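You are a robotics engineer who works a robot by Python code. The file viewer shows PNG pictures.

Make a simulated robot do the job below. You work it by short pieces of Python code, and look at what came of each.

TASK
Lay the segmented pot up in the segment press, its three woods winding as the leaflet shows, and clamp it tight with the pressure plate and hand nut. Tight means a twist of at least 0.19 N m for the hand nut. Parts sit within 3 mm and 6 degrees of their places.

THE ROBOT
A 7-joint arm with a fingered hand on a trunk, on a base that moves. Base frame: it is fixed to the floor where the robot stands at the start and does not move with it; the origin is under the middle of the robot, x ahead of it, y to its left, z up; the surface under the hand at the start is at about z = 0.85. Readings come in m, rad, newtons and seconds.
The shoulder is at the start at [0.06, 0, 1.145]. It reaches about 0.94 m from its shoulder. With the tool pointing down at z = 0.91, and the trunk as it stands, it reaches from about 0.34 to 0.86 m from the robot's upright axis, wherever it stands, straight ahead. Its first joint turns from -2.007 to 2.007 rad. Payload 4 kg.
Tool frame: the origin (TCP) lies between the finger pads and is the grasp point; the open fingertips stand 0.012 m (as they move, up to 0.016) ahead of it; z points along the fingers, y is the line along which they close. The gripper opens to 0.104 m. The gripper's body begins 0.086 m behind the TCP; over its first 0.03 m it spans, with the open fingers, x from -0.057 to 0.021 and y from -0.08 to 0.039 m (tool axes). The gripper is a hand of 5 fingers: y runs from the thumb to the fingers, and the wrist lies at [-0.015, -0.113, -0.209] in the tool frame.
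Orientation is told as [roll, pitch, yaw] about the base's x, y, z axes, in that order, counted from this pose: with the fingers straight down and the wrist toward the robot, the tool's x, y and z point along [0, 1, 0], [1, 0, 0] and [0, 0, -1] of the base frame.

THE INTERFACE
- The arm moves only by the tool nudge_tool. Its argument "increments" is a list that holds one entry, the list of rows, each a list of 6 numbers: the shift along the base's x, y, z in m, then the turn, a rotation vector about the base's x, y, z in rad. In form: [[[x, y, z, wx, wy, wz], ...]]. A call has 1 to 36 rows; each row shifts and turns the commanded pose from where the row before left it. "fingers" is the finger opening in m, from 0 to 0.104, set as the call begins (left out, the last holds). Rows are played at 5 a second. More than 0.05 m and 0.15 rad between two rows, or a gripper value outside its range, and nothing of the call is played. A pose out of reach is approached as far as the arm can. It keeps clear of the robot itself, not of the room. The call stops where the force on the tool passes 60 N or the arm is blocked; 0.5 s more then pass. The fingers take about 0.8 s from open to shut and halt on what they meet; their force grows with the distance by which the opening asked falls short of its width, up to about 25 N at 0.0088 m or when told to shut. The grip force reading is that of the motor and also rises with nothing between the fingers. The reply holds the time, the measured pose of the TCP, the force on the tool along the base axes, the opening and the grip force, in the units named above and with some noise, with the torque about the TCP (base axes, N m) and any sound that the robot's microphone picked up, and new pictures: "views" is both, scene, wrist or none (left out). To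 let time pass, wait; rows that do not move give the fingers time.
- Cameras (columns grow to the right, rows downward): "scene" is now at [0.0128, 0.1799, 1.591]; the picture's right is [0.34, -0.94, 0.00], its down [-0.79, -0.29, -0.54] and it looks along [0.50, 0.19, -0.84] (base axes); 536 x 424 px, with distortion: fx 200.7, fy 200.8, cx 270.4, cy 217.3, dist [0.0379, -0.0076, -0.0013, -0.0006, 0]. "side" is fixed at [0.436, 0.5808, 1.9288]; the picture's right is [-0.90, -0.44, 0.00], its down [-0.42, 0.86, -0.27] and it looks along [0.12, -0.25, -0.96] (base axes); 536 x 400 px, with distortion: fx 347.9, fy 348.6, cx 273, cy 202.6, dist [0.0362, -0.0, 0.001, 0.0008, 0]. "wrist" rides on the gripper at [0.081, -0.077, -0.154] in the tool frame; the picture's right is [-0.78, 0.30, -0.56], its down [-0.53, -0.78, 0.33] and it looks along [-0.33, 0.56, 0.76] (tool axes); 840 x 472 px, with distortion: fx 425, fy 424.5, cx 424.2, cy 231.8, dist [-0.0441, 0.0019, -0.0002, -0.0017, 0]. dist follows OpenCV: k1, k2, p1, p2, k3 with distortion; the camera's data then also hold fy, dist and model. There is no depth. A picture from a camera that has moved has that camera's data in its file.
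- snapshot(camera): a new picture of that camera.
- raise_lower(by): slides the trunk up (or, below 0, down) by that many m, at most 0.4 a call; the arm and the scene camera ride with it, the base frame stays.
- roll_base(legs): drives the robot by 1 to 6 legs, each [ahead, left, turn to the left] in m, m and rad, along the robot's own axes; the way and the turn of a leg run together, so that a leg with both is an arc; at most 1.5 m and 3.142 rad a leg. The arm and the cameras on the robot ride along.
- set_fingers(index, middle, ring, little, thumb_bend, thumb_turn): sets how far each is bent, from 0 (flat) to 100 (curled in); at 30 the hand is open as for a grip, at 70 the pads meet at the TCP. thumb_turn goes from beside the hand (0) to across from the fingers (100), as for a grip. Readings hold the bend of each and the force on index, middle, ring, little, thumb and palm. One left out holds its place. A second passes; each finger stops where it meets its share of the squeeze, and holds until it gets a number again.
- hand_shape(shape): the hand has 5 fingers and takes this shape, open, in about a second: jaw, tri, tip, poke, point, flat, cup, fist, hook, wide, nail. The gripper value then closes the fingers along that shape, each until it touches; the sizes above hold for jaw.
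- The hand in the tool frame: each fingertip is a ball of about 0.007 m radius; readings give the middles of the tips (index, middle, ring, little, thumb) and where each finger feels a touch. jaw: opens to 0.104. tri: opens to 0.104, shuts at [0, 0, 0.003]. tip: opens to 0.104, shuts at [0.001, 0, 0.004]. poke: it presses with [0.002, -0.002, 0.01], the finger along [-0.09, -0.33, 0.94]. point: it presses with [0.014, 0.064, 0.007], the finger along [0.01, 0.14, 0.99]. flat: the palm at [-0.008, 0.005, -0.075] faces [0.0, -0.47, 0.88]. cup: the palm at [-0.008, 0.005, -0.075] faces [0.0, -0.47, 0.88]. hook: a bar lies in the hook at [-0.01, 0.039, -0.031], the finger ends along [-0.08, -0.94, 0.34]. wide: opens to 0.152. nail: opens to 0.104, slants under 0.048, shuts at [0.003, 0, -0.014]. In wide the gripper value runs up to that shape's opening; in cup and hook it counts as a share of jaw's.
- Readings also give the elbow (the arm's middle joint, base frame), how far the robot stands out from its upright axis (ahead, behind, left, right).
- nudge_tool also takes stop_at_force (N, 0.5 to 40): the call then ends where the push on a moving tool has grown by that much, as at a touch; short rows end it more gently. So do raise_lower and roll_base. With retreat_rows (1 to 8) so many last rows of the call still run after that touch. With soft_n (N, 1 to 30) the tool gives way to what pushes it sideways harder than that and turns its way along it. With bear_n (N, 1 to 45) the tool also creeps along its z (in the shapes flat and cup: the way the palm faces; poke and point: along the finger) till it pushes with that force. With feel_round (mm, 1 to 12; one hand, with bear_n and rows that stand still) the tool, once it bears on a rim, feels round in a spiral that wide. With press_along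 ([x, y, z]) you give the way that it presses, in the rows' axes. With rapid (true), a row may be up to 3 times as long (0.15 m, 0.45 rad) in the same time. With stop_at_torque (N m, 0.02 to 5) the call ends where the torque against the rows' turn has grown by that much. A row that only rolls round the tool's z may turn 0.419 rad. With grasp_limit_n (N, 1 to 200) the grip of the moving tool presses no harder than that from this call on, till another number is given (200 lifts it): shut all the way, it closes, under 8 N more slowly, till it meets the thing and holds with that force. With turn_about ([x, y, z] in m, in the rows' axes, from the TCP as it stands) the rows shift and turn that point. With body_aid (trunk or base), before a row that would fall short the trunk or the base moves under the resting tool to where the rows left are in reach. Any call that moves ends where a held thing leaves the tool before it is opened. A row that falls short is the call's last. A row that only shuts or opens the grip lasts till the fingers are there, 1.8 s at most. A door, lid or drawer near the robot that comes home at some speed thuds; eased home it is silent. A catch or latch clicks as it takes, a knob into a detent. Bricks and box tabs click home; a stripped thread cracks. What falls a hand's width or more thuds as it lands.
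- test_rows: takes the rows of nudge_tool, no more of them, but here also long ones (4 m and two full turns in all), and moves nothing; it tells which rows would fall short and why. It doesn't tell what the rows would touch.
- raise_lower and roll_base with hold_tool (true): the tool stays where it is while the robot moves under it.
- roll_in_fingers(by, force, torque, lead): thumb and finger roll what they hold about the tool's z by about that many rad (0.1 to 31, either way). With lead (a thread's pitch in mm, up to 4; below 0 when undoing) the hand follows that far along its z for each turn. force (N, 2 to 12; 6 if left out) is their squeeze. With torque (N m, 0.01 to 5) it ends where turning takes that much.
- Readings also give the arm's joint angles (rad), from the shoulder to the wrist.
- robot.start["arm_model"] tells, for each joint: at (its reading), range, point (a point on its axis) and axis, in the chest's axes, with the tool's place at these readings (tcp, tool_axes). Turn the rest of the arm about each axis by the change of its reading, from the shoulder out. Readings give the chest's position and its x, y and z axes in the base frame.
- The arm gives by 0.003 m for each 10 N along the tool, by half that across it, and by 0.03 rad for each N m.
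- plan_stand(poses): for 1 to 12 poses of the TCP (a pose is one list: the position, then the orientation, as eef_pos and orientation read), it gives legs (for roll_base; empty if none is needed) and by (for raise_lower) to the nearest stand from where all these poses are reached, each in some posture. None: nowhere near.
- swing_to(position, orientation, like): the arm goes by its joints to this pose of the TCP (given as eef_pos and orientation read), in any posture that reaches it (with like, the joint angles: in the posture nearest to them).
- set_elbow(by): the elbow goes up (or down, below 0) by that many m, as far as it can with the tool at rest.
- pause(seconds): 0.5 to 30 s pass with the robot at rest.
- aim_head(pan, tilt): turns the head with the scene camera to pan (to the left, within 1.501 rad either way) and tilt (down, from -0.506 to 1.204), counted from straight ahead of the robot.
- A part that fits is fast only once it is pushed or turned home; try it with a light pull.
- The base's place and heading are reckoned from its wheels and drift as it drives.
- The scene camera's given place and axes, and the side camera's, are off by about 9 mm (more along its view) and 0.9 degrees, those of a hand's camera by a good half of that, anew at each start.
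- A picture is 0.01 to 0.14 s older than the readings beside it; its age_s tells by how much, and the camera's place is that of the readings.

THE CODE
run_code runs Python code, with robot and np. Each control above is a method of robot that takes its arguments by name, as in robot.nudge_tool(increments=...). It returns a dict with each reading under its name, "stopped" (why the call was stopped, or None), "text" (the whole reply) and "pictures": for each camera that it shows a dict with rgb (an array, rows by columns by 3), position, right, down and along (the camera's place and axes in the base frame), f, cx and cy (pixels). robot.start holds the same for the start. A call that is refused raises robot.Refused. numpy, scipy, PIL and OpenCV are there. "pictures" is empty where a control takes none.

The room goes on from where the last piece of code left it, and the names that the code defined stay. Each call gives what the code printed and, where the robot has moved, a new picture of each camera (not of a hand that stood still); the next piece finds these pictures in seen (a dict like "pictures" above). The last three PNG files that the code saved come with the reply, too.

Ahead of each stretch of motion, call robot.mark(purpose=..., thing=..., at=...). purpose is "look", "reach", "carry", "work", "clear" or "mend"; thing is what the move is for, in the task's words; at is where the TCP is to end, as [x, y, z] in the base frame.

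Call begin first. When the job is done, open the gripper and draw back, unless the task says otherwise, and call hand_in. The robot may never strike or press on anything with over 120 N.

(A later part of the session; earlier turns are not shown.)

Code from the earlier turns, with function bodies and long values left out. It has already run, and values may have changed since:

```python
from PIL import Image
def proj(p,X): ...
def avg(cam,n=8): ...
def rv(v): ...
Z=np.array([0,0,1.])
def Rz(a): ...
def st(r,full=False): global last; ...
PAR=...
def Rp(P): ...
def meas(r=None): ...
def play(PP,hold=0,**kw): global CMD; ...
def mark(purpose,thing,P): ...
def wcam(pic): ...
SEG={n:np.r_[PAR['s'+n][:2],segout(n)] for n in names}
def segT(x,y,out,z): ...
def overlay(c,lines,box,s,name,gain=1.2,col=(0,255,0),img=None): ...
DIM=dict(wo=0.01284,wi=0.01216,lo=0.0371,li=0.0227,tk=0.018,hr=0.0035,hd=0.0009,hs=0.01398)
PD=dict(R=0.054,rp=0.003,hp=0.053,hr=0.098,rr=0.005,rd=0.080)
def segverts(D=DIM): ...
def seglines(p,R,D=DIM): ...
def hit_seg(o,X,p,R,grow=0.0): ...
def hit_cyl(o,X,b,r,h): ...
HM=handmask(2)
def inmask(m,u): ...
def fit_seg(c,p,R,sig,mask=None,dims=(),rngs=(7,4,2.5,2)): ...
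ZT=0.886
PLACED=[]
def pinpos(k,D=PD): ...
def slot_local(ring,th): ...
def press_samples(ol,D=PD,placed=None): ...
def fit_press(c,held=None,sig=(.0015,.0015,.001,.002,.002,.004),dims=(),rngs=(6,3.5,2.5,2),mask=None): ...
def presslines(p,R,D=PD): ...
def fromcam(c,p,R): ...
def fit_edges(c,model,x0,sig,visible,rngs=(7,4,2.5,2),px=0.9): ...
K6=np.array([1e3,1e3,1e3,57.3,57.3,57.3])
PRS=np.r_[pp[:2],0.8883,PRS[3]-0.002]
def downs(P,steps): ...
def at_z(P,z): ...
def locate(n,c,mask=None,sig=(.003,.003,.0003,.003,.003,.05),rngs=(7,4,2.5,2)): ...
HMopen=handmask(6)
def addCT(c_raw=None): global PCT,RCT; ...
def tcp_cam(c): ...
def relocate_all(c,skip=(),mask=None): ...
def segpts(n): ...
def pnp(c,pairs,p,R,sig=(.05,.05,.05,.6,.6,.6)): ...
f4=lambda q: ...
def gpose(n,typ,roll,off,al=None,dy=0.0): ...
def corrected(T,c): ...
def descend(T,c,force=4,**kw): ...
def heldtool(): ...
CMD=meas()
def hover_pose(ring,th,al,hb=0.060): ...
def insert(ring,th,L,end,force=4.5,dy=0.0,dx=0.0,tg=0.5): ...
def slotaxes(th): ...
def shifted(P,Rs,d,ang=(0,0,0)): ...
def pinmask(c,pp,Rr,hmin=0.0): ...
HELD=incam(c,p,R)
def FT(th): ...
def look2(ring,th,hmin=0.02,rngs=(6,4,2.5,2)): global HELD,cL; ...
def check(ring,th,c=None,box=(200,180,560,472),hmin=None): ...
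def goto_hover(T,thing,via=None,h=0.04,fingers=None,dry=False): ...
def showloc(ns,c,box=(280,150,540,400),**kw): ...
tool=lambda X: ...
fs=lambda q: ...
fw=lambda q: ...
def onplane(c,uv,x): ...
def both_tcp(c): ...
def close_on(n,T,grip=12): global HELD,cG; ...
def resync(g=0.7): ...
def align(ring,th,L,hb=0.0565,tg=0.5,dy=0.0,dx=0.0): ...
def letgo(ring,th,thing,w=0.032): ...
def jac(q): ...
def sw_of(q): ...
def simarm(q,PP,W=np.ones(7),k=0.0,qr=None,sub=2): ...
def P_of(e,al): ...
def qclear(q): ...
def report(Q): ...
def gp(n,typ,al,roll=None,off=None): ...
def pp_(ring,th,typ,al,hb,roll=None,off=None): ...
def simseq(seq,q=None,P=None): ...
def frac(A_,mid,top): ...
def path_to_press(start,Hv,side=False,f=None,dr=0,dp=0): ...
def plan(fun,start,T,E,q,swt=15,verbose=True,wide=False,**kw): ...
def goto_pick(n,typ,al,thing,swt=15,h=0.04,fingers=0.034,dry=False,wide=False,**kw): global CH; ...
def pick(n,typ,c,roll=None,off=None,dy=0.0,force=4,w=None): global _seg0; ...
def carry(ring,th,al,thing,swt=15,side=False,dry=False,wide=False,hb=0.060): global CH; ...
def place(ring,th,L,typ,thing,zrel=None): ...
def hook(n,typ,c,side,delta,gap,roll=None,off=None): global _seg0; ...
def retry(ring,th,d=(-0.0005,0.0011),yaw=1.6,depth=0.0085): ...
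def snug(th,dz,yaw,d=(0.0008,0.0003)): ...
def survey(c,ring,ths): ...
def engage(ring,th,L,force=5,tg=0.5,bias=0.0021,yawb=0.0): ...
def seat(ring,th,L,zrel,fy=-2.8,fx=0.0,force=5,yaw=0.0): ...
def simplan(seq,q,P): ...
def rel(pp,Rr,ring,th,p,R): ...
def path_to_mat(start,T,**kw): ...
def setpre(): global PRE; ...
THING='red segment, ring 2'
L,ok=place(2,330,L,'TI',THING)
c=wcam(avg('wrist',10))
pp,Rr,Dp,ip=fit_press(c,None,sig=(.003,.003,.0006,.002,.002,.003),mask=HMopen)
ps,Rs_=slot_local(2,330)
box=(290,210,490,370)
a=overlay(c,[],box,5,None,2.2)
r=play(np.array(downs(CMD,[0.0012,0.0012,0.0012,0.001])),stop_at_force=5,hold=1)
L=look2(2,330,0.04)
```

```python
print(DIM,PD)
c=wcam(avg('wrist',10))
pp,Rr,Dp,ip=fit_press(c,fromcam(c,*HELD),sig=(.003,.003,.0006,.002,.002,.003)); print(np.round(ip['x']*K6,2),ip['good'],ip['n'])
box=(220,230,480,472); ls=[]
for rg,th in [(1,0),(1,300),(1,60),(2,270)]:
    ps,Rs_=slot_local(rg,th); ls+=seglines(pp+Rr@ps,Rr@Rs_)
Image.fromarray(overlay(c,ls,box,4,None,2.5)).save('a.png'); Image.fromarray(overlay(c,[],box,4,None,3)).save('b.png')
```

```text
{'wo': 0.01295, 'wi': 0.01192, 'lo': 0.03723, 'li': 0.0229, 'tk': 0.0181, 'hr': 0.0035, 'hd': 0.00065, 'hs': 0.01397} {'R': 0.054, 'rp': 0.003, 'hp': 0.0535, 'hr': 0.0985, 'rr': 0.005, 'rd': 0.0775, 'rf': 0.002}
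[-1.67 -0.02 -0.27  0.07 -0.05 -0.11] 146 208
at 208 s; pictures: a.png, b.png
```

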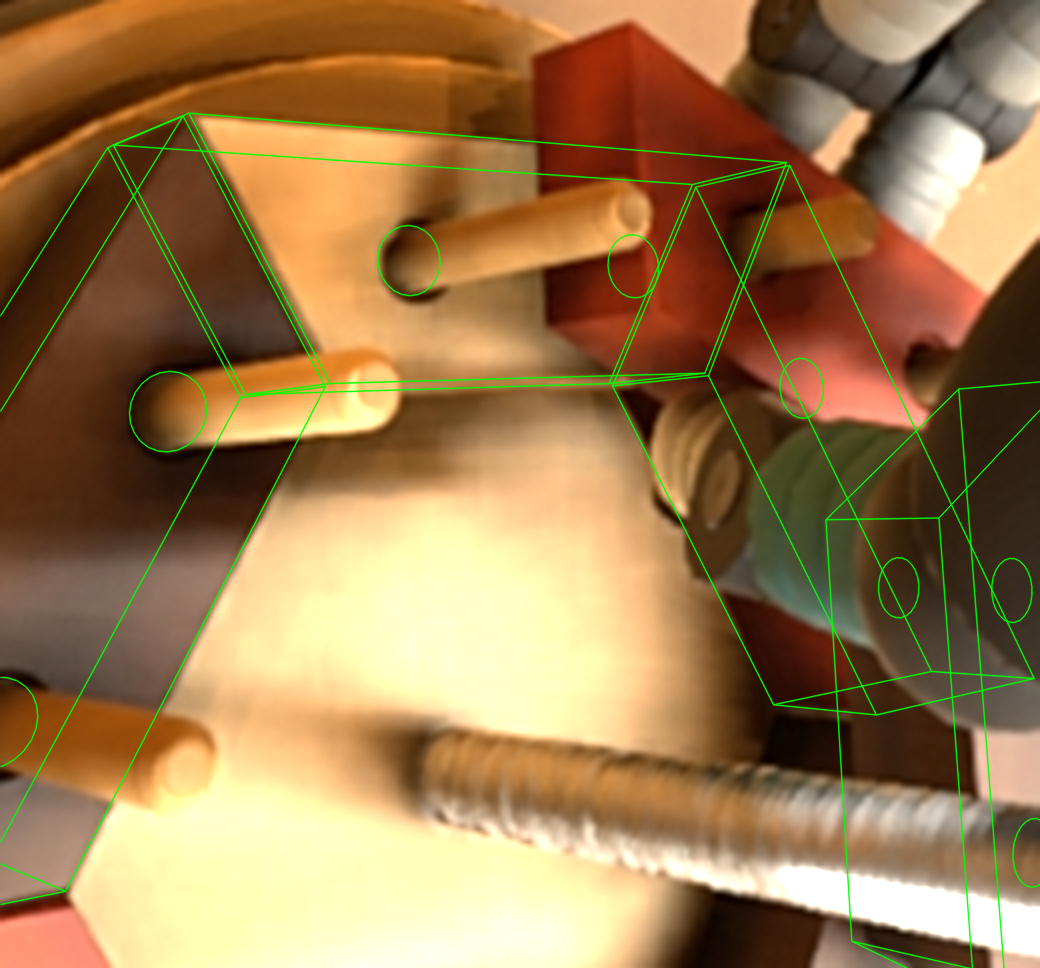

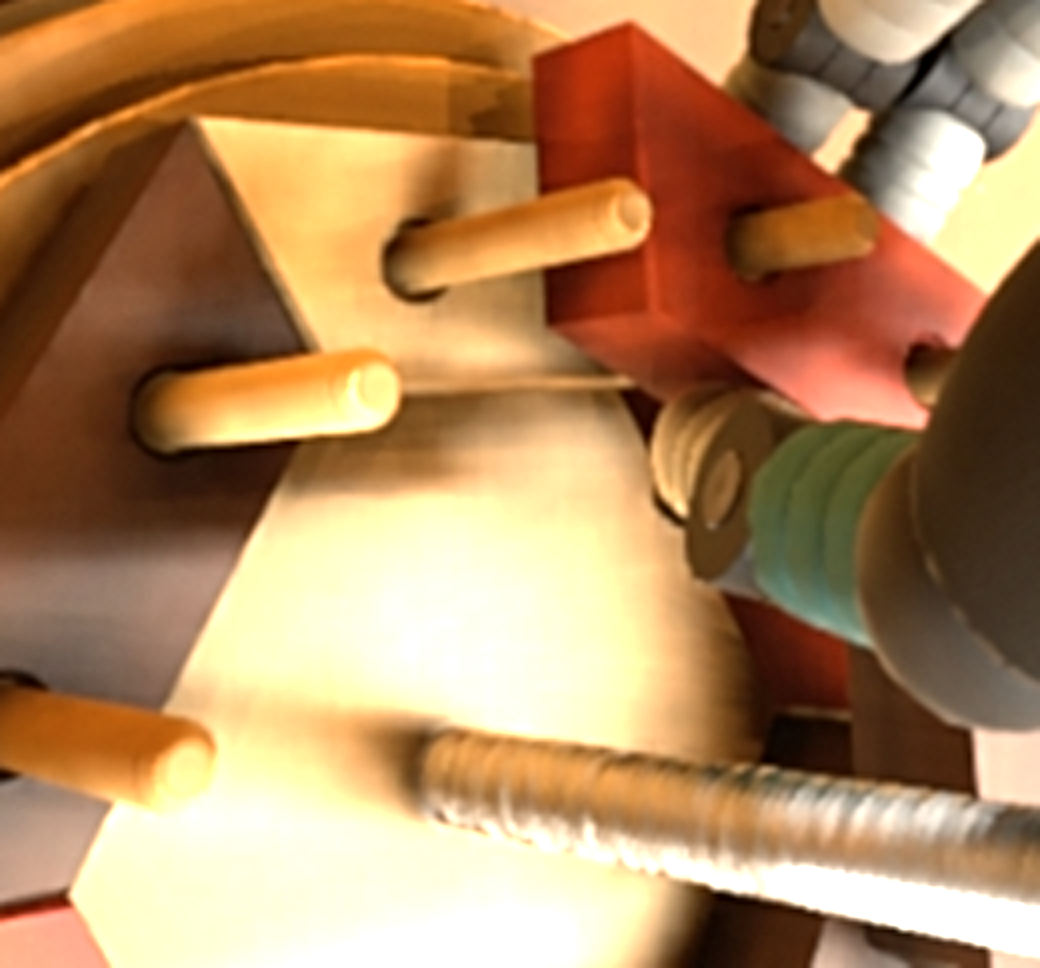

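```python
letgo(2,330,THING,0.033)
setpre()
THING='light segment, ring 2'
c=goto_pick('L4','TI',96,THING,fingers=None)
if c is not None: relocate_all(c,skip=('L4',))
```

```text
t 209.1 stop None pos [0.6894, 0.6055, 0.9203] ori [ -9.8   0.2 -14.1] F [-0.3, 0.1, 0.1] T [0.04, -0.01, 0.03] w 0.0332 gf 0.2
   err [ 0.3 -0.1 -0.2  0.1  0.   0. ] q [-25  64  -8  77 -53  34  93] arm-leaflet 0.078 chest z 1.245
    [0.0, 0.1, 0.1, 0.0, 0.0, 0.1] [ 0.1 -0.5  0.6]
seat [0.33 0.02 1.1 ] [ 0.12 -0.23  1.04] 23 / 24
pre [0. 0. 0. 0. 0. 0.]
plan (None, 0, 0) 21 sw   15 wrist [-35  41  88] | clear  79 (end 110) | margin  59 (j4) | min j6  33 | max dq  4
every row is in reach
t 214.2 stop None pos [0.7444, 0.1355, 0.9247] ori [-10.    0.  -69.1] F [-0.3, -0.1, -0.1] T [-0.05, 0.0, 0.01] w 0.0332 gf 0.0
   err [-0.8 -0.2  1.2  0.1  0.   0. ] q [ 16  69 -16  65 -35  42  86] arm-leaflet 0.133 chest z 1.2461
    swivel 15
L4 moved [1.6 0.1 0.7] 79 / 100 OK
at 214 s; pictures: scene, wrist, side, a.png
```

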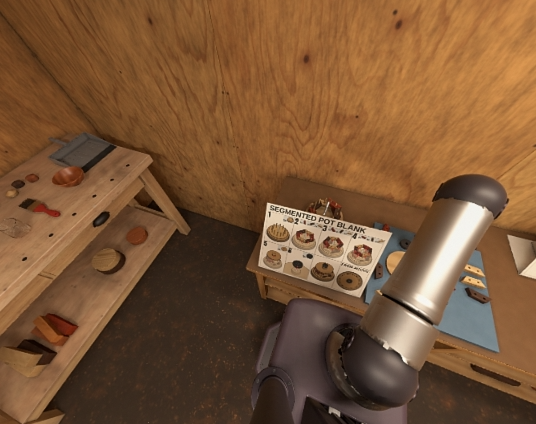

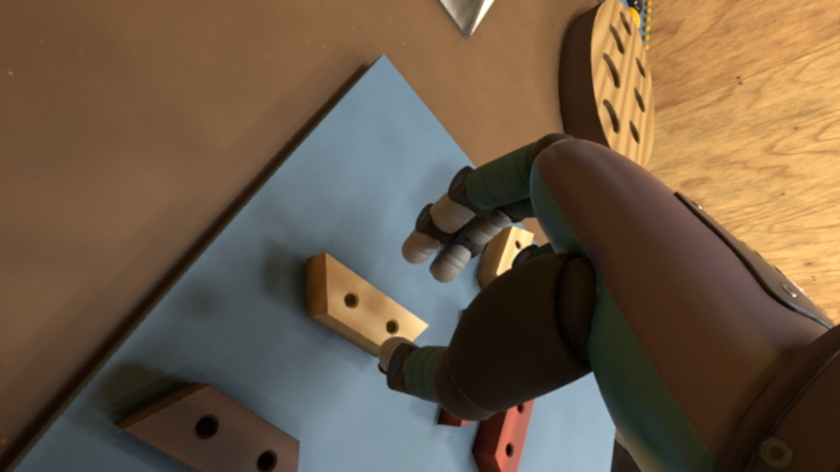

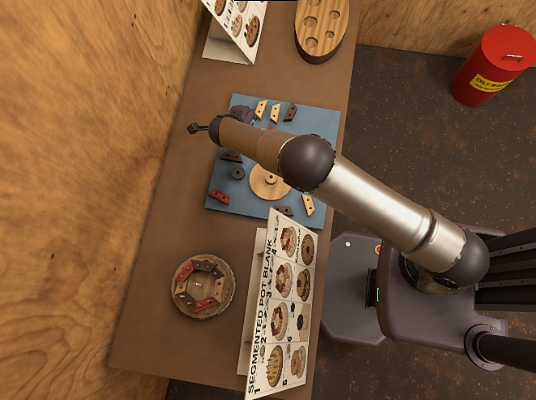

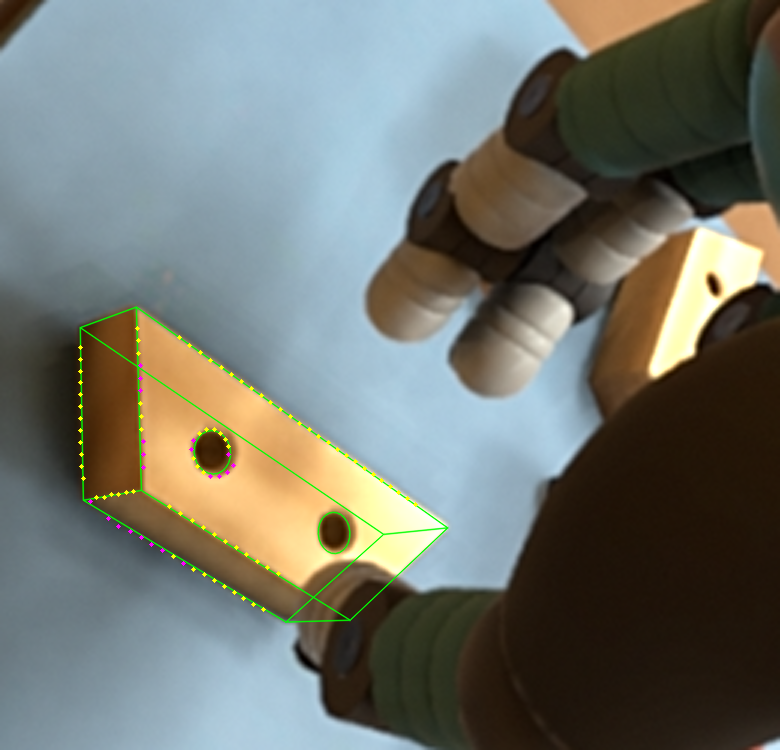

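```python
ok=pick('L4','TI',c); print(ok)
if ok: L=carry(2,210,30,THING)
```

```text
t 216.5 stop None pos [0.7458, 0.1355, 0.8829] ori [-10.   -0.1 -68.6] F [0.3, -0.8, -0.7] T [-0.01, -0.02, -0.01] w 0.0332 gf 0.1
   err [ 0.1 -0.2 -0.1 -0.2 -0.  -0.1] q [ 16  75 -16  62 -34  40  88] arm-leaflet 0.109 chest z 1.2461
    [0.0, 0.0, 0.0, 0.0, 0.0, 0.0]
L4 moved [-0.9  0.4 -0.6] 43 / 55 OK
   off target [-0.8  0.1  0.7]
t 218.2 stop None pos [0.7456, 0.1356, 0.8827] ori [-10.   -0.1 -68.6] F [-0.4, 0.2, 0.0] T [-0.01, -0.01, -0.01] w 0.0204 gf 12.6
   err [-0.1 -0.1 -0.3 -0.2 -0.  -0.1] q [ 16  75 -16  62 -34  40  88] arm-leaflet 0.109 chest z 1.2461
    [6.4, 5.0, 0.1, 0.0, 11.4, 0.0]
   in hand [-0.1  0.8  0.4 -0.4  0.1  0.9] 72 / 86 (array([-6.1,  0.5, -2.7]), array([179.7, -10.2, 179.4]))
True
plan (None, 0, 0) 20 sw    8 wrist [  5  94 158] | clear  87 (end 112) | margin  13 (j6) | min j6  40 | max dq  7
every row is in reach
t 223.3 stop None pos [0.6049, 0.5742, 0.9633] ori [  -9.9   -0.5 -135.2] F [0.3, 0.6, -1.1] T [-0.01, -0.02, -0.01] w 0.0203 gf 12.3
   err [-0.1 -0.4  1.7 -0.  -0.4 -0.1] q [-17  72  -8  51   5  97 158] arm-leaflet 0.14 chest z 1.2438
    [6.3, 5.2, 0.1, 0.1, 11.3, 0.0] swivel 8
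held [-0.2 -0.3  0.4 -1.3 -1.6  0.3] 81 / 88 | press [-0.74 -0.75  0.3   0.   -0.07  0.28] 187 / 314 | off [-1.56 -2.   58.84] ang [-1.17 -1.4  -0.02]
    (array([-5.8,  0.3, -3.1]), array([178.5,  -8.6, 179.1]))
at 223 s; pictures: scene, wrist, side, a.png
```

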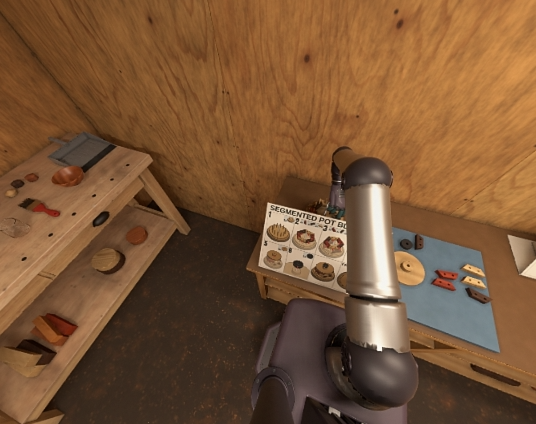

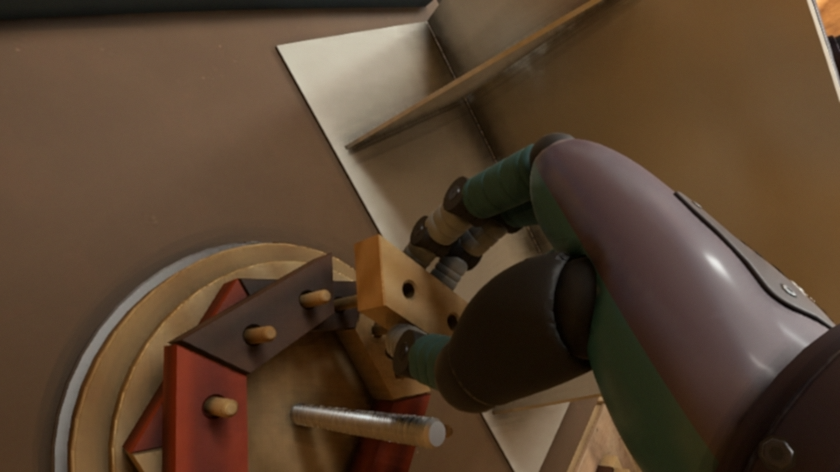

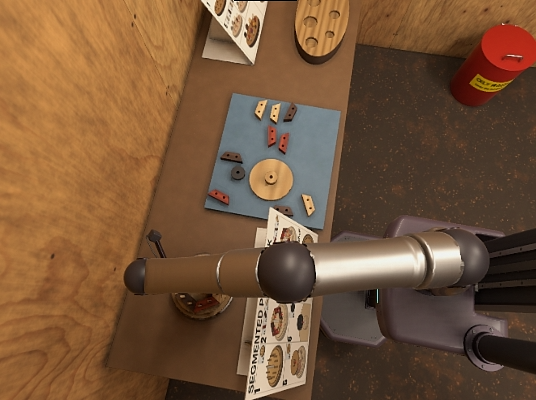

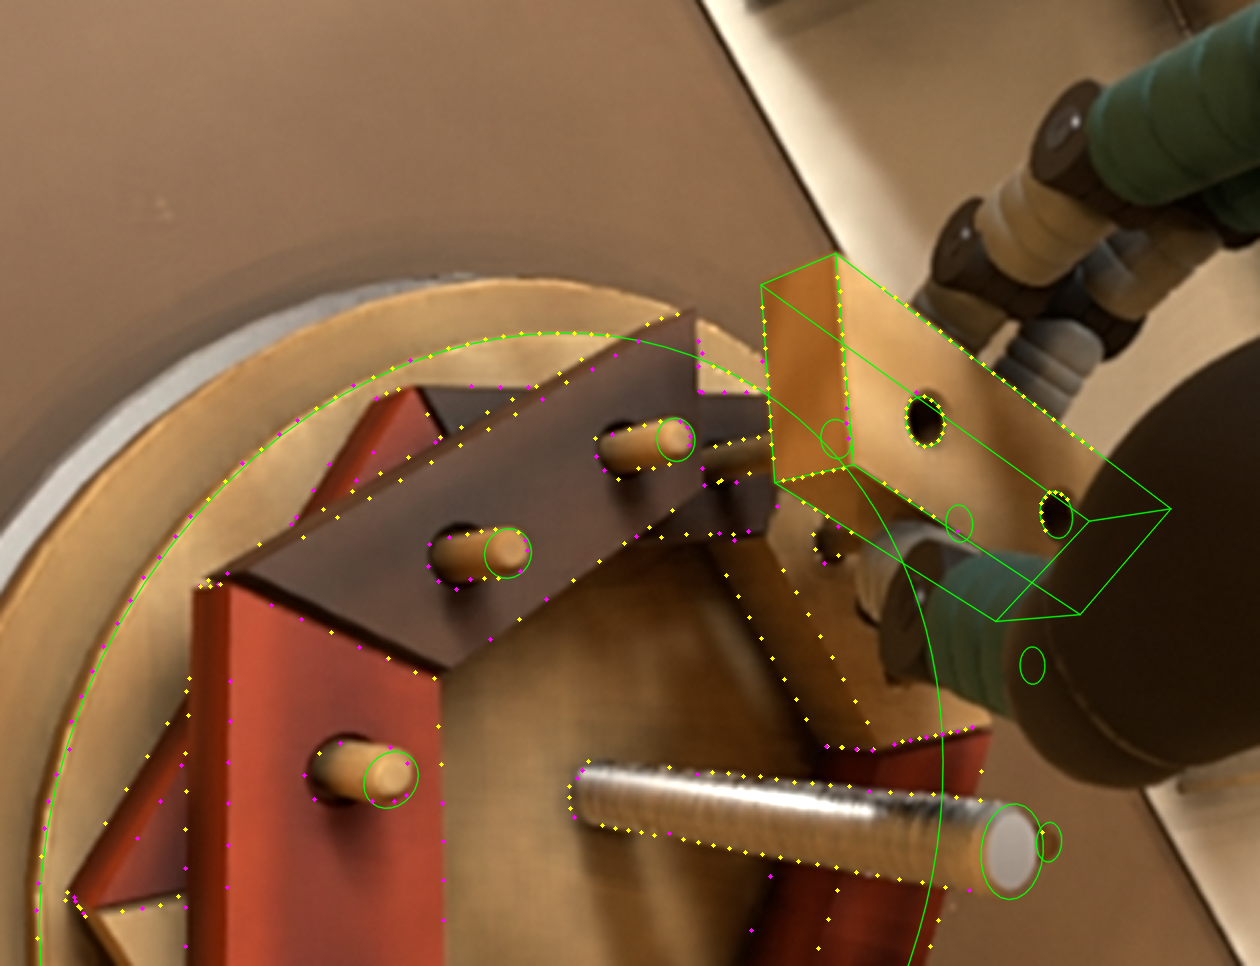

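```python
def survey2(c,pp,Rr,items,mask=None):
    for ring,th in items:
        ps,Rs_=slot_local(ring,th); p,R,D,i1=fit_seg(c,pp+Rr@ps,Rr@Rs_,[.0007,.0007,.002,.008,.008,.03],pinmask(c,pp,Rr,0.0)|HMopen,rngs=(5,3,2))
        d,an=rel(pp,Rr,ring,th,p,R); print((ring,th),np.round(d-Z*18*(ring-1),2),np.round(an,2),i1['good'],'/',i1['n'])
survey2(cL,L[0],L[1],[(2,270),(2,330)])
L,ok=place(2,210,L,'TI',THING); print(ok)
```

```text
(2, 270) [-0.51 -0.01 -1.14] [ 0.54 -0.26  0.01] 93 / 103
(2, 330) [-0.19 -0.36 -0.21] [ 0.48 -0.09  0.71] 53 / 61
   corr [-2.5 -0.1 -2.3 -0.1 -0.7 -0.6]
t 224.2 stop None pos [0.6022, 0.5753, 0.9604] ori [  -9.5   -1.3 -135.2] F [-0.3, -0.5, -0.5] T [0.03, -0.01, 0.0] w 0.0203 gf 11.6
   err [-0.3  0.7  1.1 -0.1  0.  -0.4] q [-17  72  -8  51   5  97 158] arm-leaflet 0.137 chest z 1.2438
held [ 0.  -0.1  0.1 -0.2 -0.4 -0.2] 83 / 89 | press [-1.68 -1.41  0.89 -0.05  0.04  0.31] 194 / 315 | off [-0.19 -0.2  57.15] ang [-0.79 -1.23 -0.13]
   corr [-0.5 -0.  -0.8  0.1 -0.6 -0.4]
t 226.7 stop None pos [0.6009, 0.5727, 0.9444] ori [  -9.    -1.3 -135.2] F [1.4, 2.5, 0.7] T [0.04, 0.06, 0.0] w 0.0199 gf 12.0
   err [ 0.2 -0.5 -0.3 -0.1  0.1  0. ] q [-17  73  -9  51   5  95 158] arm-leaflet 0.127 chest z 1.2438
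   F,T (array([ 0.4, -2.2,  0.6]), array([ 0.01, -0.07,  0.  ])) [6.2, 4.8, 0.0, 0.1, 13.0, 0.1] swivel 8
held [-0.2 -0.4  0.3 -0.2 -0.4 -0.3] 64 / 67 | off [ 0.41  0.51 42.79] ang [-0.83 -1.04 -0.52]
   side step [0.1 0.3 0. ]
t 228.9 stop None pos [0.5998, 0.5732, 0.9231] ori [  -8.9   -1.3 -135.3] F [0.5, 2.5, 2.0] T [0.04, -0.03, -0.01] w 0.0192 gf 11.8
   err [-0.6  0.1  1.2 -0.2  0.1  0.1] q [-17  76  -9  50   5  94 158] arm-leaflet 0.114 chest z 1.2438
   F,T (array([ 1.4, -2.1,  2. ]), array([-0.05, -0.01, -0.01])) [6.0, 4.4, 0.1, 0.1, 13.5, 0.1]
held [-0.  -0.6 -0.  -0.2  0.3 -0.2] 36 / 39 | off [ 0.07  0.52 21.61] ang [-0.94 -0.8  -0.61]
t 230.5 stop None pos [0.6005, 0.5723, 0.9213] ori [  -8.9   -1.3 -135.3] F [-0.5, 0.4, -0.3] T [0.01, -0.03, 0.01] w 0.0327 gf 0.1
   err [ 0.1 -0.8 -0.6 -0.2  0.1  0.1] q [-17  76  -9  50   5  94 158] arm-leaflet 0.113 chest z 1.2438
    [0.0, 0.0, 0.0, 0.0, 0.0, 0.1] [ 0.2 -1.   0.3]
seat [ 0.06 -0.14  2.06] [-0.07  0.02  0.41] 14 / 20
True
at 231 s; pictures: scene, wrist, side, a.png
```

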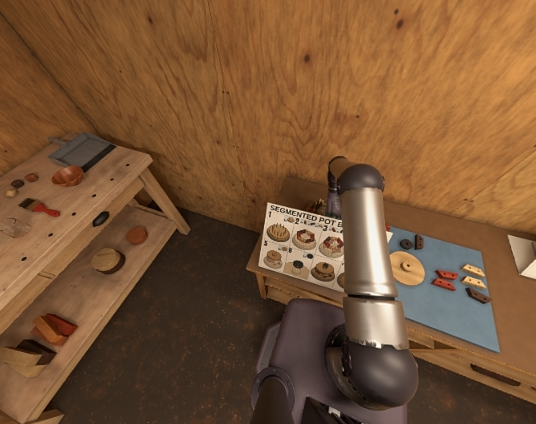

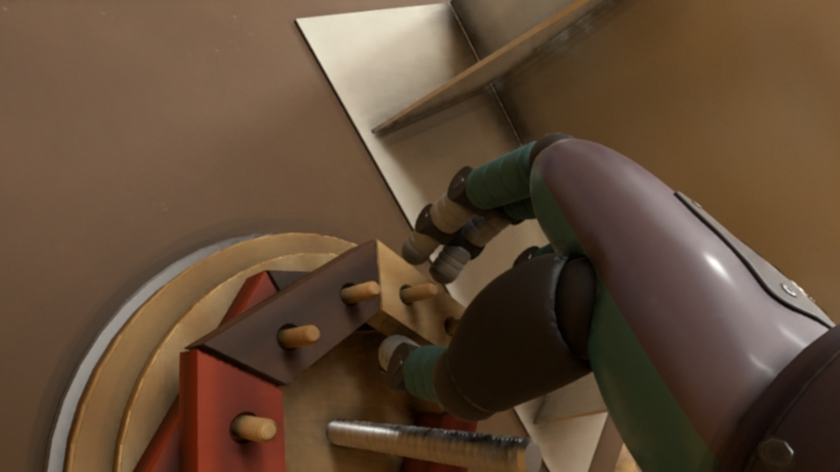

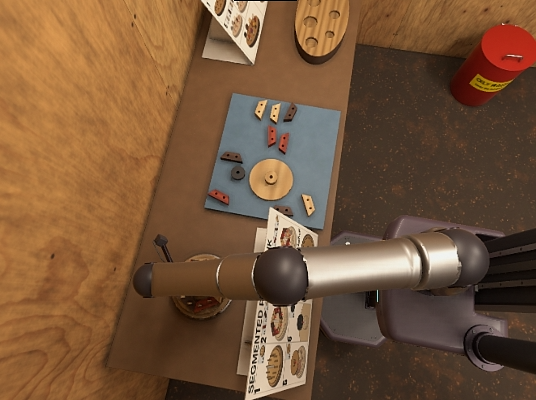

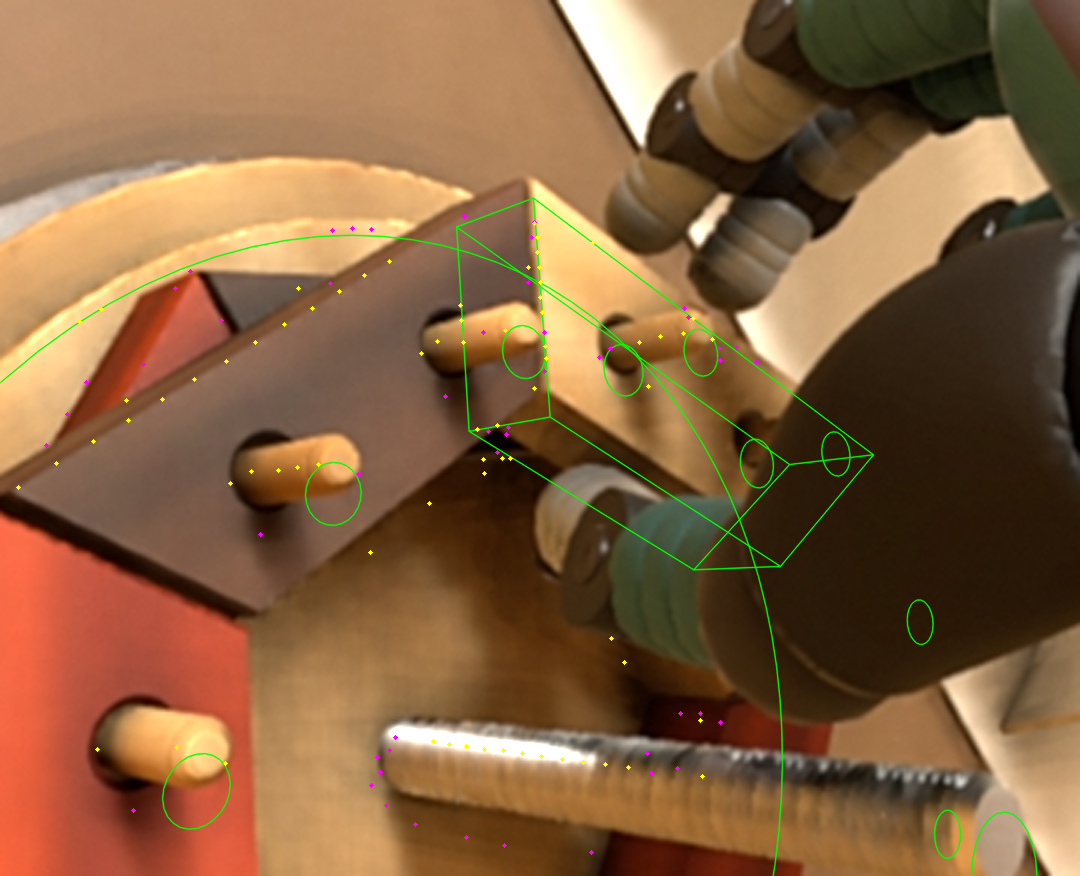

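```python
def fit_press(c,held=None,sig=(.0015,.0015,.001,.002,.002,.004),dims=(),rngs=(6,3.5,2.5,2),mask=None,starts=None):
    best=None
    for s in (starts or [(0,0),(-0.002,-0.001),(0.002,0),(0,0.002),(0,-0.0028),(-0.003,0.001),(-0.003,-0.003),(0.002,-0.003)]):
        out=_fit_press(c,held,sig,dims,rngs,mask,s)
        if best is None or out[3]['good']>best[3]['good']*1.05: best=out
        if best[3]['good']>0.52*best[3]['n'] and best[3]['good']>110: break
    return best
def _fit_press(c,held,sig,dims,rngs,mask,s):
    p0_=PRS[:3]+np.r_[s,0]; R0_=Rz(PRS[3]); ol=(c['position']-p0_)@R0_; mask=HM if mask is None else mask
    def un(x):
        D=dict(PD); D.update({k:PD[k]+x[6+i] for i,k in enumerate(dims)}); R=rv(x[3:6])@R0_; return p0_+x[:3]+Z*0.04-R@Z*0.04,R,D
    base=press_samples(ol)
    def model(x,xr):
        p,R,D=un(x); X,T=press_samples(ol,D) if dims else base; return p+X@R.T,T@R.T
    def vis(X,x):
        p,R,D=un(x); o=c['position']; ok=~inmask(mask,proj(c,X))&((X-o)@c['along']>0.03)
        if held is not None: ok&=~hit_seg(o,X,held[0],held[1],0.0012)
        for k in range(12): ok&=~hit_cyl(o,X,p+R@pinpos(k),0.0042,D['hp'])
        ok&=~hit_cyl(o,X,p,0.0062,D['hr'])
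        for rg,th in PLACED:
            ps,Rs=slot_local(rg,th); ok&=~hit_seg(o,X,p+R@ps,R@Rs,0.0)
        return ok
    x,info=fit_edges(c,model,np.zeros(6+len(dims)),list(sig)+[0.002 if k in('rd','hp','hr') else 0.0003 for k in dims],vis,rngs)
    o=un(x); info['x']=x+np.r_[s,np.zeros(len(x)-2)]
    return o+(info,)
c=wcam(avg('wrist',8))
for s in [(0,0),(-0.002,-0.001),(0.002,0),(0,0.002),(0,-0.0028),(-0.003,0.001),(-0.003,-0.003),(0.002,-0.003)]:
    o=_fit_press(c,None,(.003,.003,.0006,.002,.002,.003),(),(6,3.5,2.5,2),HMopen,s); print(s,np.round(o[3]['x']*K6,2),o[3]['good'],o[3]['n'])
check(2,210,c)
```

```text
(0, 0) [ 0.42 -0.2   0.99 -0.03 -0.02 -0.18] 63 138
(-0.002, -0.001) [-1.49 -2.63  0.25 -0.02  0.    0.11] 140 235
(0.002, 0) [ 1.08  0.19 -0.39 -0.01  0.04  0.19] 72 134
(0, 0.002) [-0.41  0.74  0.79 -0.09  0.02 -0.05] 66 119
(0, -0.0028) [-1.4  -2.67  0.13 -0.04 -0.04  0.15] 135 242
(-0.003, 0.001) [-3.29  0.76 -0.09  0.02  0.01 -0.04] 48 116
(-0.003, -0.003) [-1.48 -2.63  0.25 -0.02 -0.    0.08] 135 229
(0.002, -0.003) [-0.75 -2.69 -0.19 -0.04  0.03  0.14] 122 215
seat [ 0.16 -0.01  1.2 ] [ 0.04 -0.02  0.41] 10 / 11
at 231 s; pictures: a.png
```

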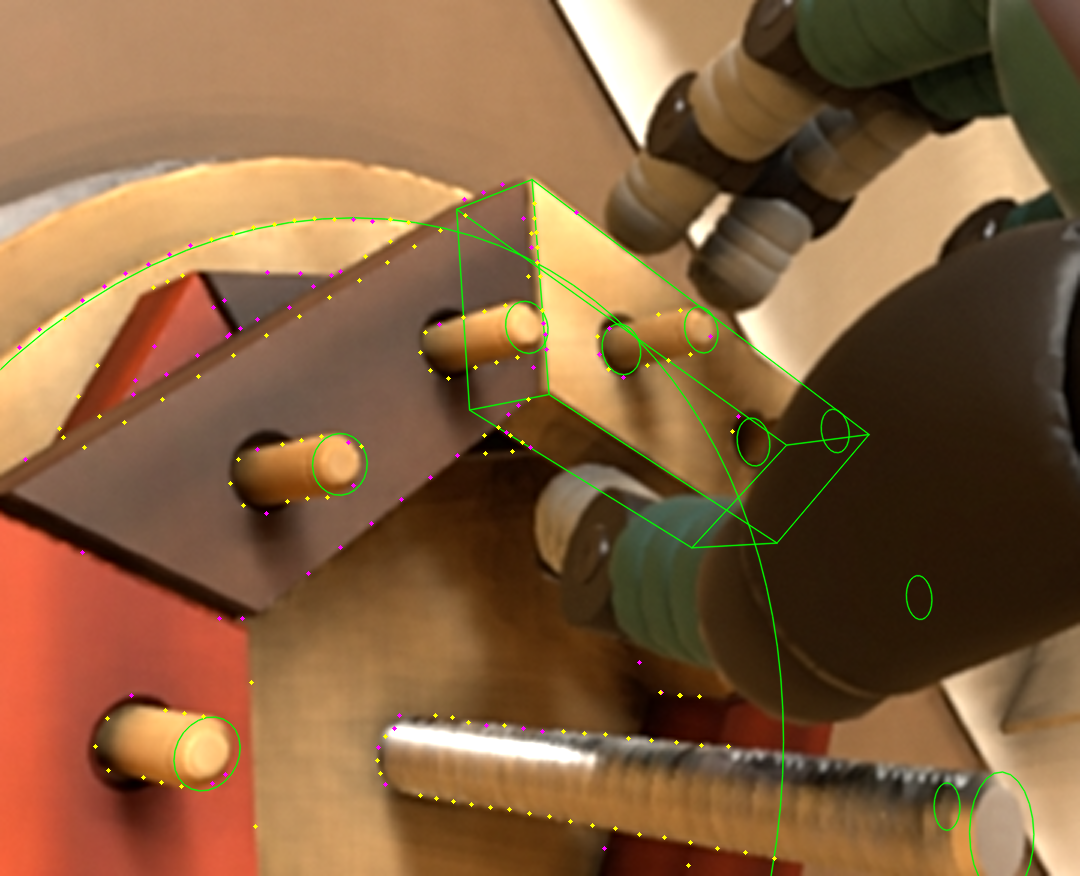

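```python
PRS[:2]+=[-0.001,-0.0008]
setpre()
THING='light segment, ring 2'
c=goto_pick('L6','TI',205,THING,fingers=None)
if c is not None: relocate_all(c,skip=('L6',))
```

```text
pre [0. 0. 0. 0. 0. 0.]
plan (0.9, 0, 0) 35 sw   13 wrist [-56 -53 -16] | clear  36 (end  36) | margin  13 (j7) | min j6   2 | max dq 10
every row is in reach
t 238.7 stop None pos [0.4535, 0.2561, 0.9232] ori [-9.7 -0.1 41.1] F [-0.2, 0.0, 0.3] T [0.0, -0.01, 0.0] w 0.0327 gf 0.1
   err [ 1.3 -1.9 -0.3  0.1 -0.3 -0.1] q [ 34  49 -16 134 -62 -49 -10] arm-leaflet 0.192 chest z 1.245
    swivel 13
L6 moved [ 0.2 -0.   0.1] 95 / 100 OK
at 239 s; pictures: scene, wrist, side, a.png
```

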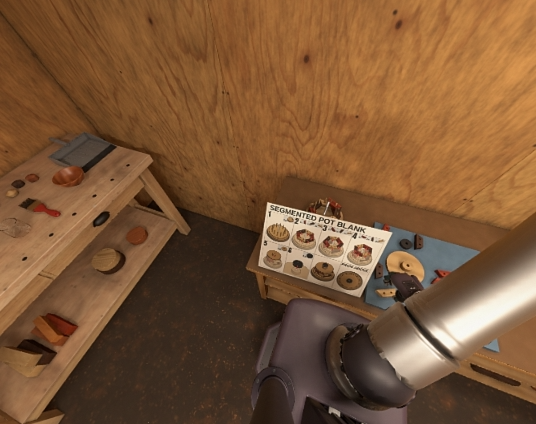

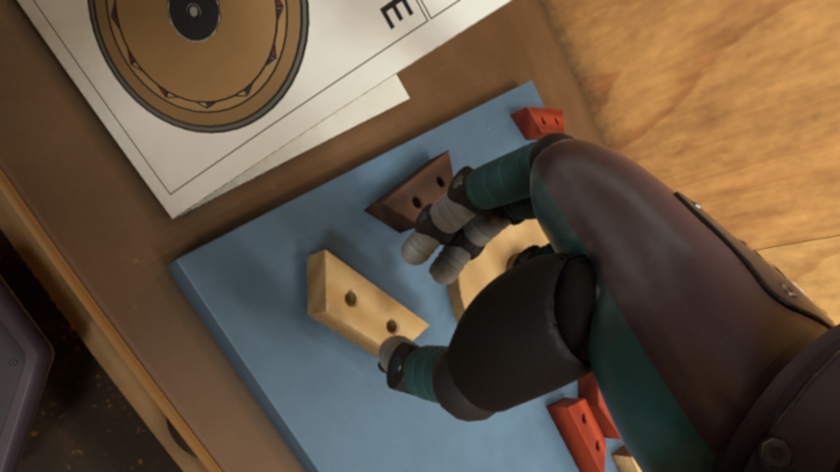

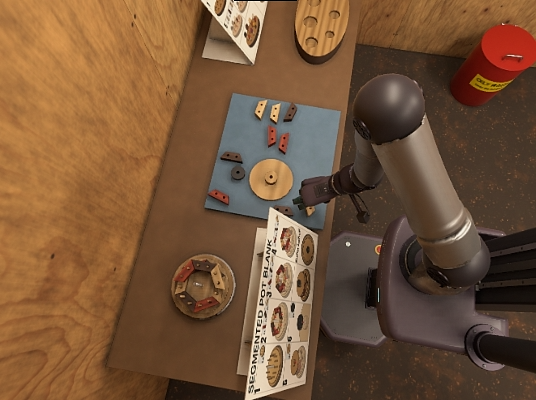

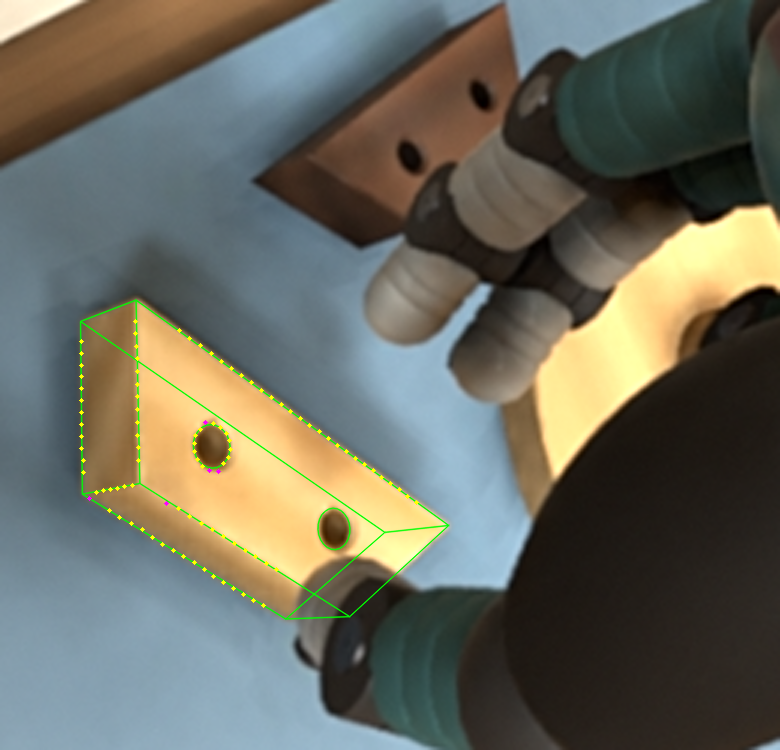

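```python
def intool(T,ns):
    for n in ns:
        p,R=segT(*SEG[n],ZT); print(n,np.round((p+segverts()@R.T-T[:3])@Rp(T)*1e3,1).tolist())
T=gpose('L6','TI',10,0.005); intool(T,['L6','D5'])
print(np.round((np.r_[PAR['pplate'][:2],0.88]-T[:3])@Rp(T)*1e3,1))
```

```text
L6 [[31.3, 13.0, -8.1], [-42.0, 13.0, 4.9], [-27.9, -11.9, 2.4], [17.2, -11.9, -5.6]]
D5 [[15.8, 56.8, -5.3], [-11.4, 125.9, -0.5], [-28.9, 103.4, 2.6], [-12.2, 60.9, -0.4]]
[-116.2   92.1   24. ]
at 239 s; pictures: none, as the robot has not moved
```

```python
ok=pick('L6','TI',c); print(ok)
if ok: L=carry(2,30,210,THING)
```

```text
t 241.0 stop None pos [0.4527, 0.2601, 0.8853] ori [-9.6 -0.1 41.1] F [-0.8, 0.5, -0.4] T [-0.01, -0.02, -0.03] w 0.0327 gf 0.0
   err [ 1.1  0.5  1.6 -0.  -0.4 -0.1] q [ 34  57 -14 131 -56 -52 -15] arm-leaflet 0.173 chest z 1.245
    [0.0, 0.1, 0.0, 0.1, 0.0, 0.1]
L6 moved [0.6 0.1 0.2] 49 / 55 OK
   off target [ 1.1 -1.9 -2.4]
t 242.1 stop None pos [0.453, 0.2569, 0.8827] ori [-9.7 -0.1 41.1] F [-0.7, 0.2, 0.6] T [0.03, 0.01, -0.02] w 0.0223 gf 11.8
   err [ 0.4 -0.8  1.4 -0.  -0.3 -0.1] q [ 35  58 -14 131 -56 -53 -16] arm-leaflet 0.174 chest z 1.245
    [5.0, 5.0, 0.0, 0.0, 9.9, 0.0]
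   in hand [-0.2 -0.2  0.3 -0.1 -0.2 -0.8] 79 / 88 (array([-5. ,  0.4, -3.6]), array([ 179.7,   -9.5, -179.4]))
True
plan (0.1, 0, 0) 24 sw  -21 wrist [-119   13   84] | clear  38 (end  60) | margin  18 (j4) | min j6   1 | max dq 13
every row is in reach
t 248.0 stop None pos [0.6701, 0.6546, 0.9615] ori [-9.3 -0.5 46.2] F [0.7, 0.4, -0.7] T [0.02, -0.01, 0.01] w 0.0224 gf 12.1
   err [ 0.3  0.2  0.6  0.2 -0.2 -0.2] q [  -2   55   17   89 -109    7   80] arm-leaflet 0.082 chest z 1.2462
    [5.2, 5.3, 0.0, 0.0, 10.4, 0.0] swivel -14
held [ 0.1 -0.1  0.1 -0.7 -0.9  0. ] 80 / 90 | press [ 0.38  0.17  0.52  0.01 -0.01  0.06] 189 / 303 | off [ 0.74 -1.08 59.1 ] ang [-0.37 -0.75  0.13]
    (array([-5. ,  0.3, -3.7]), array([ 178.9,   -8.6, -179.4]))
at 248 s; pictures: scene, wrist, side, a.png
```

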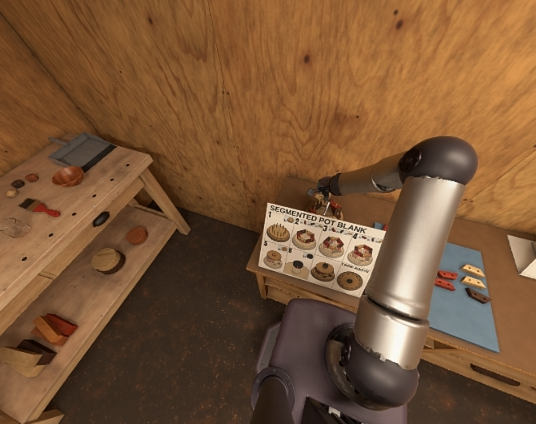

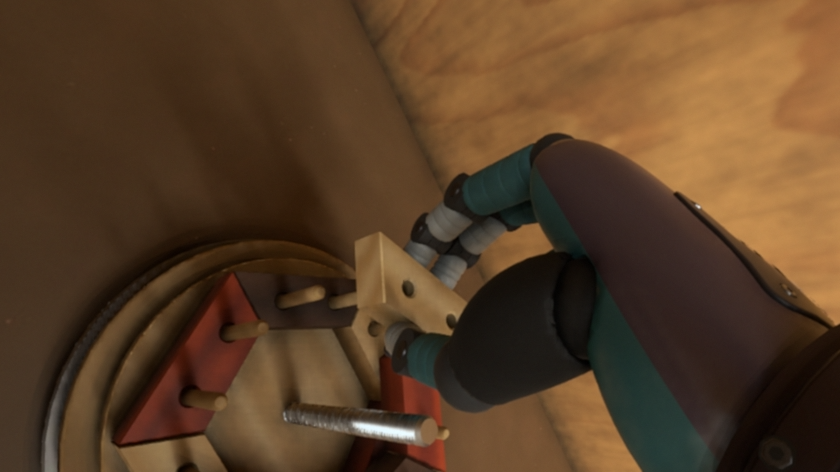

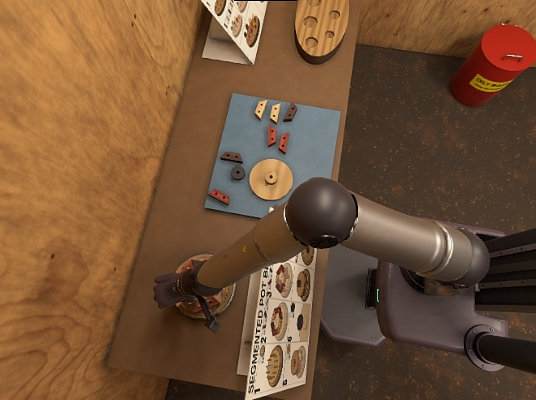

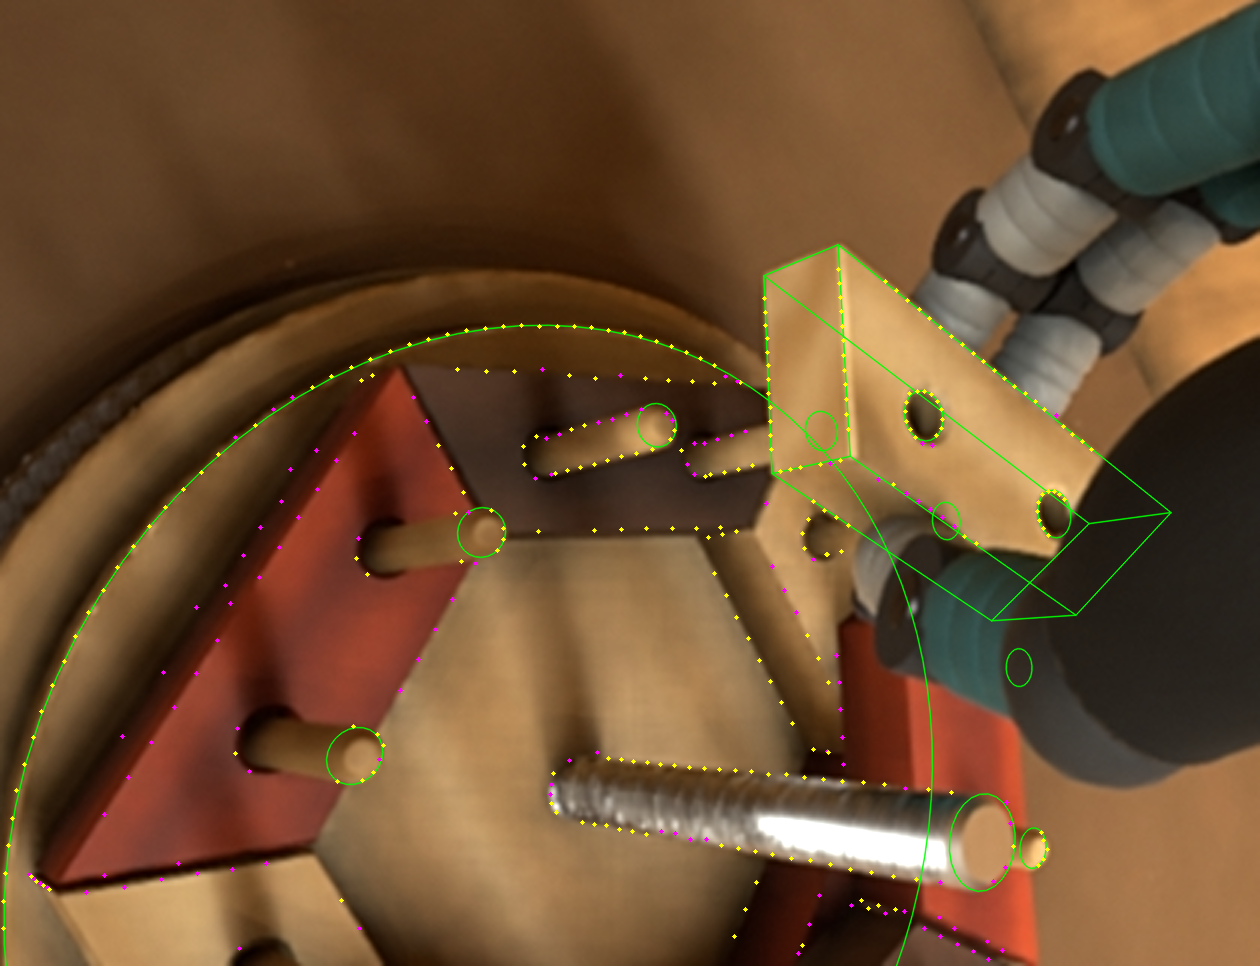

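```python
def place(ring,th,L,typ,thing,yawb=0.0,bias=0.0021):
    if np.linalg.norm(L[4][:2])>2.0 or abs(L[5][2])>2: L=align(ring,th,L)
    if np.linalg.norm(L[4][:2])>2.2: print('not aligned'); return L,False
    L=engage(ring,th,L,yawb=yawb,bias=bias)
    if last['stopped'] or L[4][2]>18*ring+11 or np.linalg.norm(L[4][:2])>1.8: print('not engaged'); return L,False
    hrel=0.018*(ring-1)+0.0015
    zrel=meas()[2]-(L[4][2]*1e-3-hrel)
    L=seat(ring,th,L,zrel)
    if L[4][2]>18*(ring-1)+5: print('not past the edge'); return L,False
    letgo(ring,th,thing,0.033 if typ=='TI' else 0.031); return L,True
L,ok=place(2,30,L,'TI',THING,yawb=0.7); print(ok)
```

```text
corr [ 0.5  1.4 -1.6 -0.2 -0.4 -0.2]
t 250.6 stop None pos [0.671, 0.6575, 0.9452] ori [-8.8 -0.3 46.6] F [-3.0, -2.8, 1.6] T [-0.05, 0.01, -0.05] w 0.0222 gf 12.1
   err [-0.5  0.4  0.9  0.  -0.3  0.1] q [  -1   58   20   88 -112    8   81] arm-leaflet 0.076 chest z 1.2462
   F,T (array([ 0.2, -4.1,  1.7]), array([-0.04, -0.03, -0.05])) [4.5, 4.0, 0.1, 0.0, 12.5, 0.0] swivel -17
held [ 0.2 -0.9  0.2 -0.1 -0.   0.3] 48 / 60 | off [ 0.47  0.55 42.74] ang [-0.6  -0.31  0.77]
   side step [ 0.1 -0.6  0. ]
t 252.8 stop None pos [0.6708, 0.6573, 0.9219] ori [-8.8 -0.5 46.8] F [-2.3, -1.7, 1.2] T [-0.02, 0.03, -0.02] w 0.0222 gf 12.0
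   err [-0.4  0.6  0.8  0.2 -0.3 -0. ] q [   3   63   25   87 -119   12   83] arm-leaflet 0.064 chest z 1.2462
   F,T (array([-0.4, -2.8,  1.2]), array([-0.04,  0.01, -0.02])) [4.9, 4.4, 0.0, 0.1, 11.8, 0.0]
held [-0.2  0.2 -0.2  0.1 -0.9 -0.5] 57 / 71 | off [ 0.69  0.75 19.17] ang [-0.33 -1.16  0.34]
t 254.5 stop None pos [0.6712, 0.6575, 0.9216] ori [-8.8 -0.5 46.8] F [0.1, -0.4, 0.4] T [0.0, 0.02, 0.0] w 0.0336 gf 0.1
   err [ 0.   0.8  0.5  0.2 -0.3 -0. ] q [   3   63   25   87 -119   12   83] arm-leaflet 0.064 chest z 1.2462
    [0.1, 0.0, 0.0, 0.1, 0.0, 0.0] [-0.  -0.5 -0.1]
seat [0.27 0.25 1.  ] [ 0.15 -0.35  0.02] 21 / 25
True
at 254 s; pictures: scene, wrist, side, a.png
```

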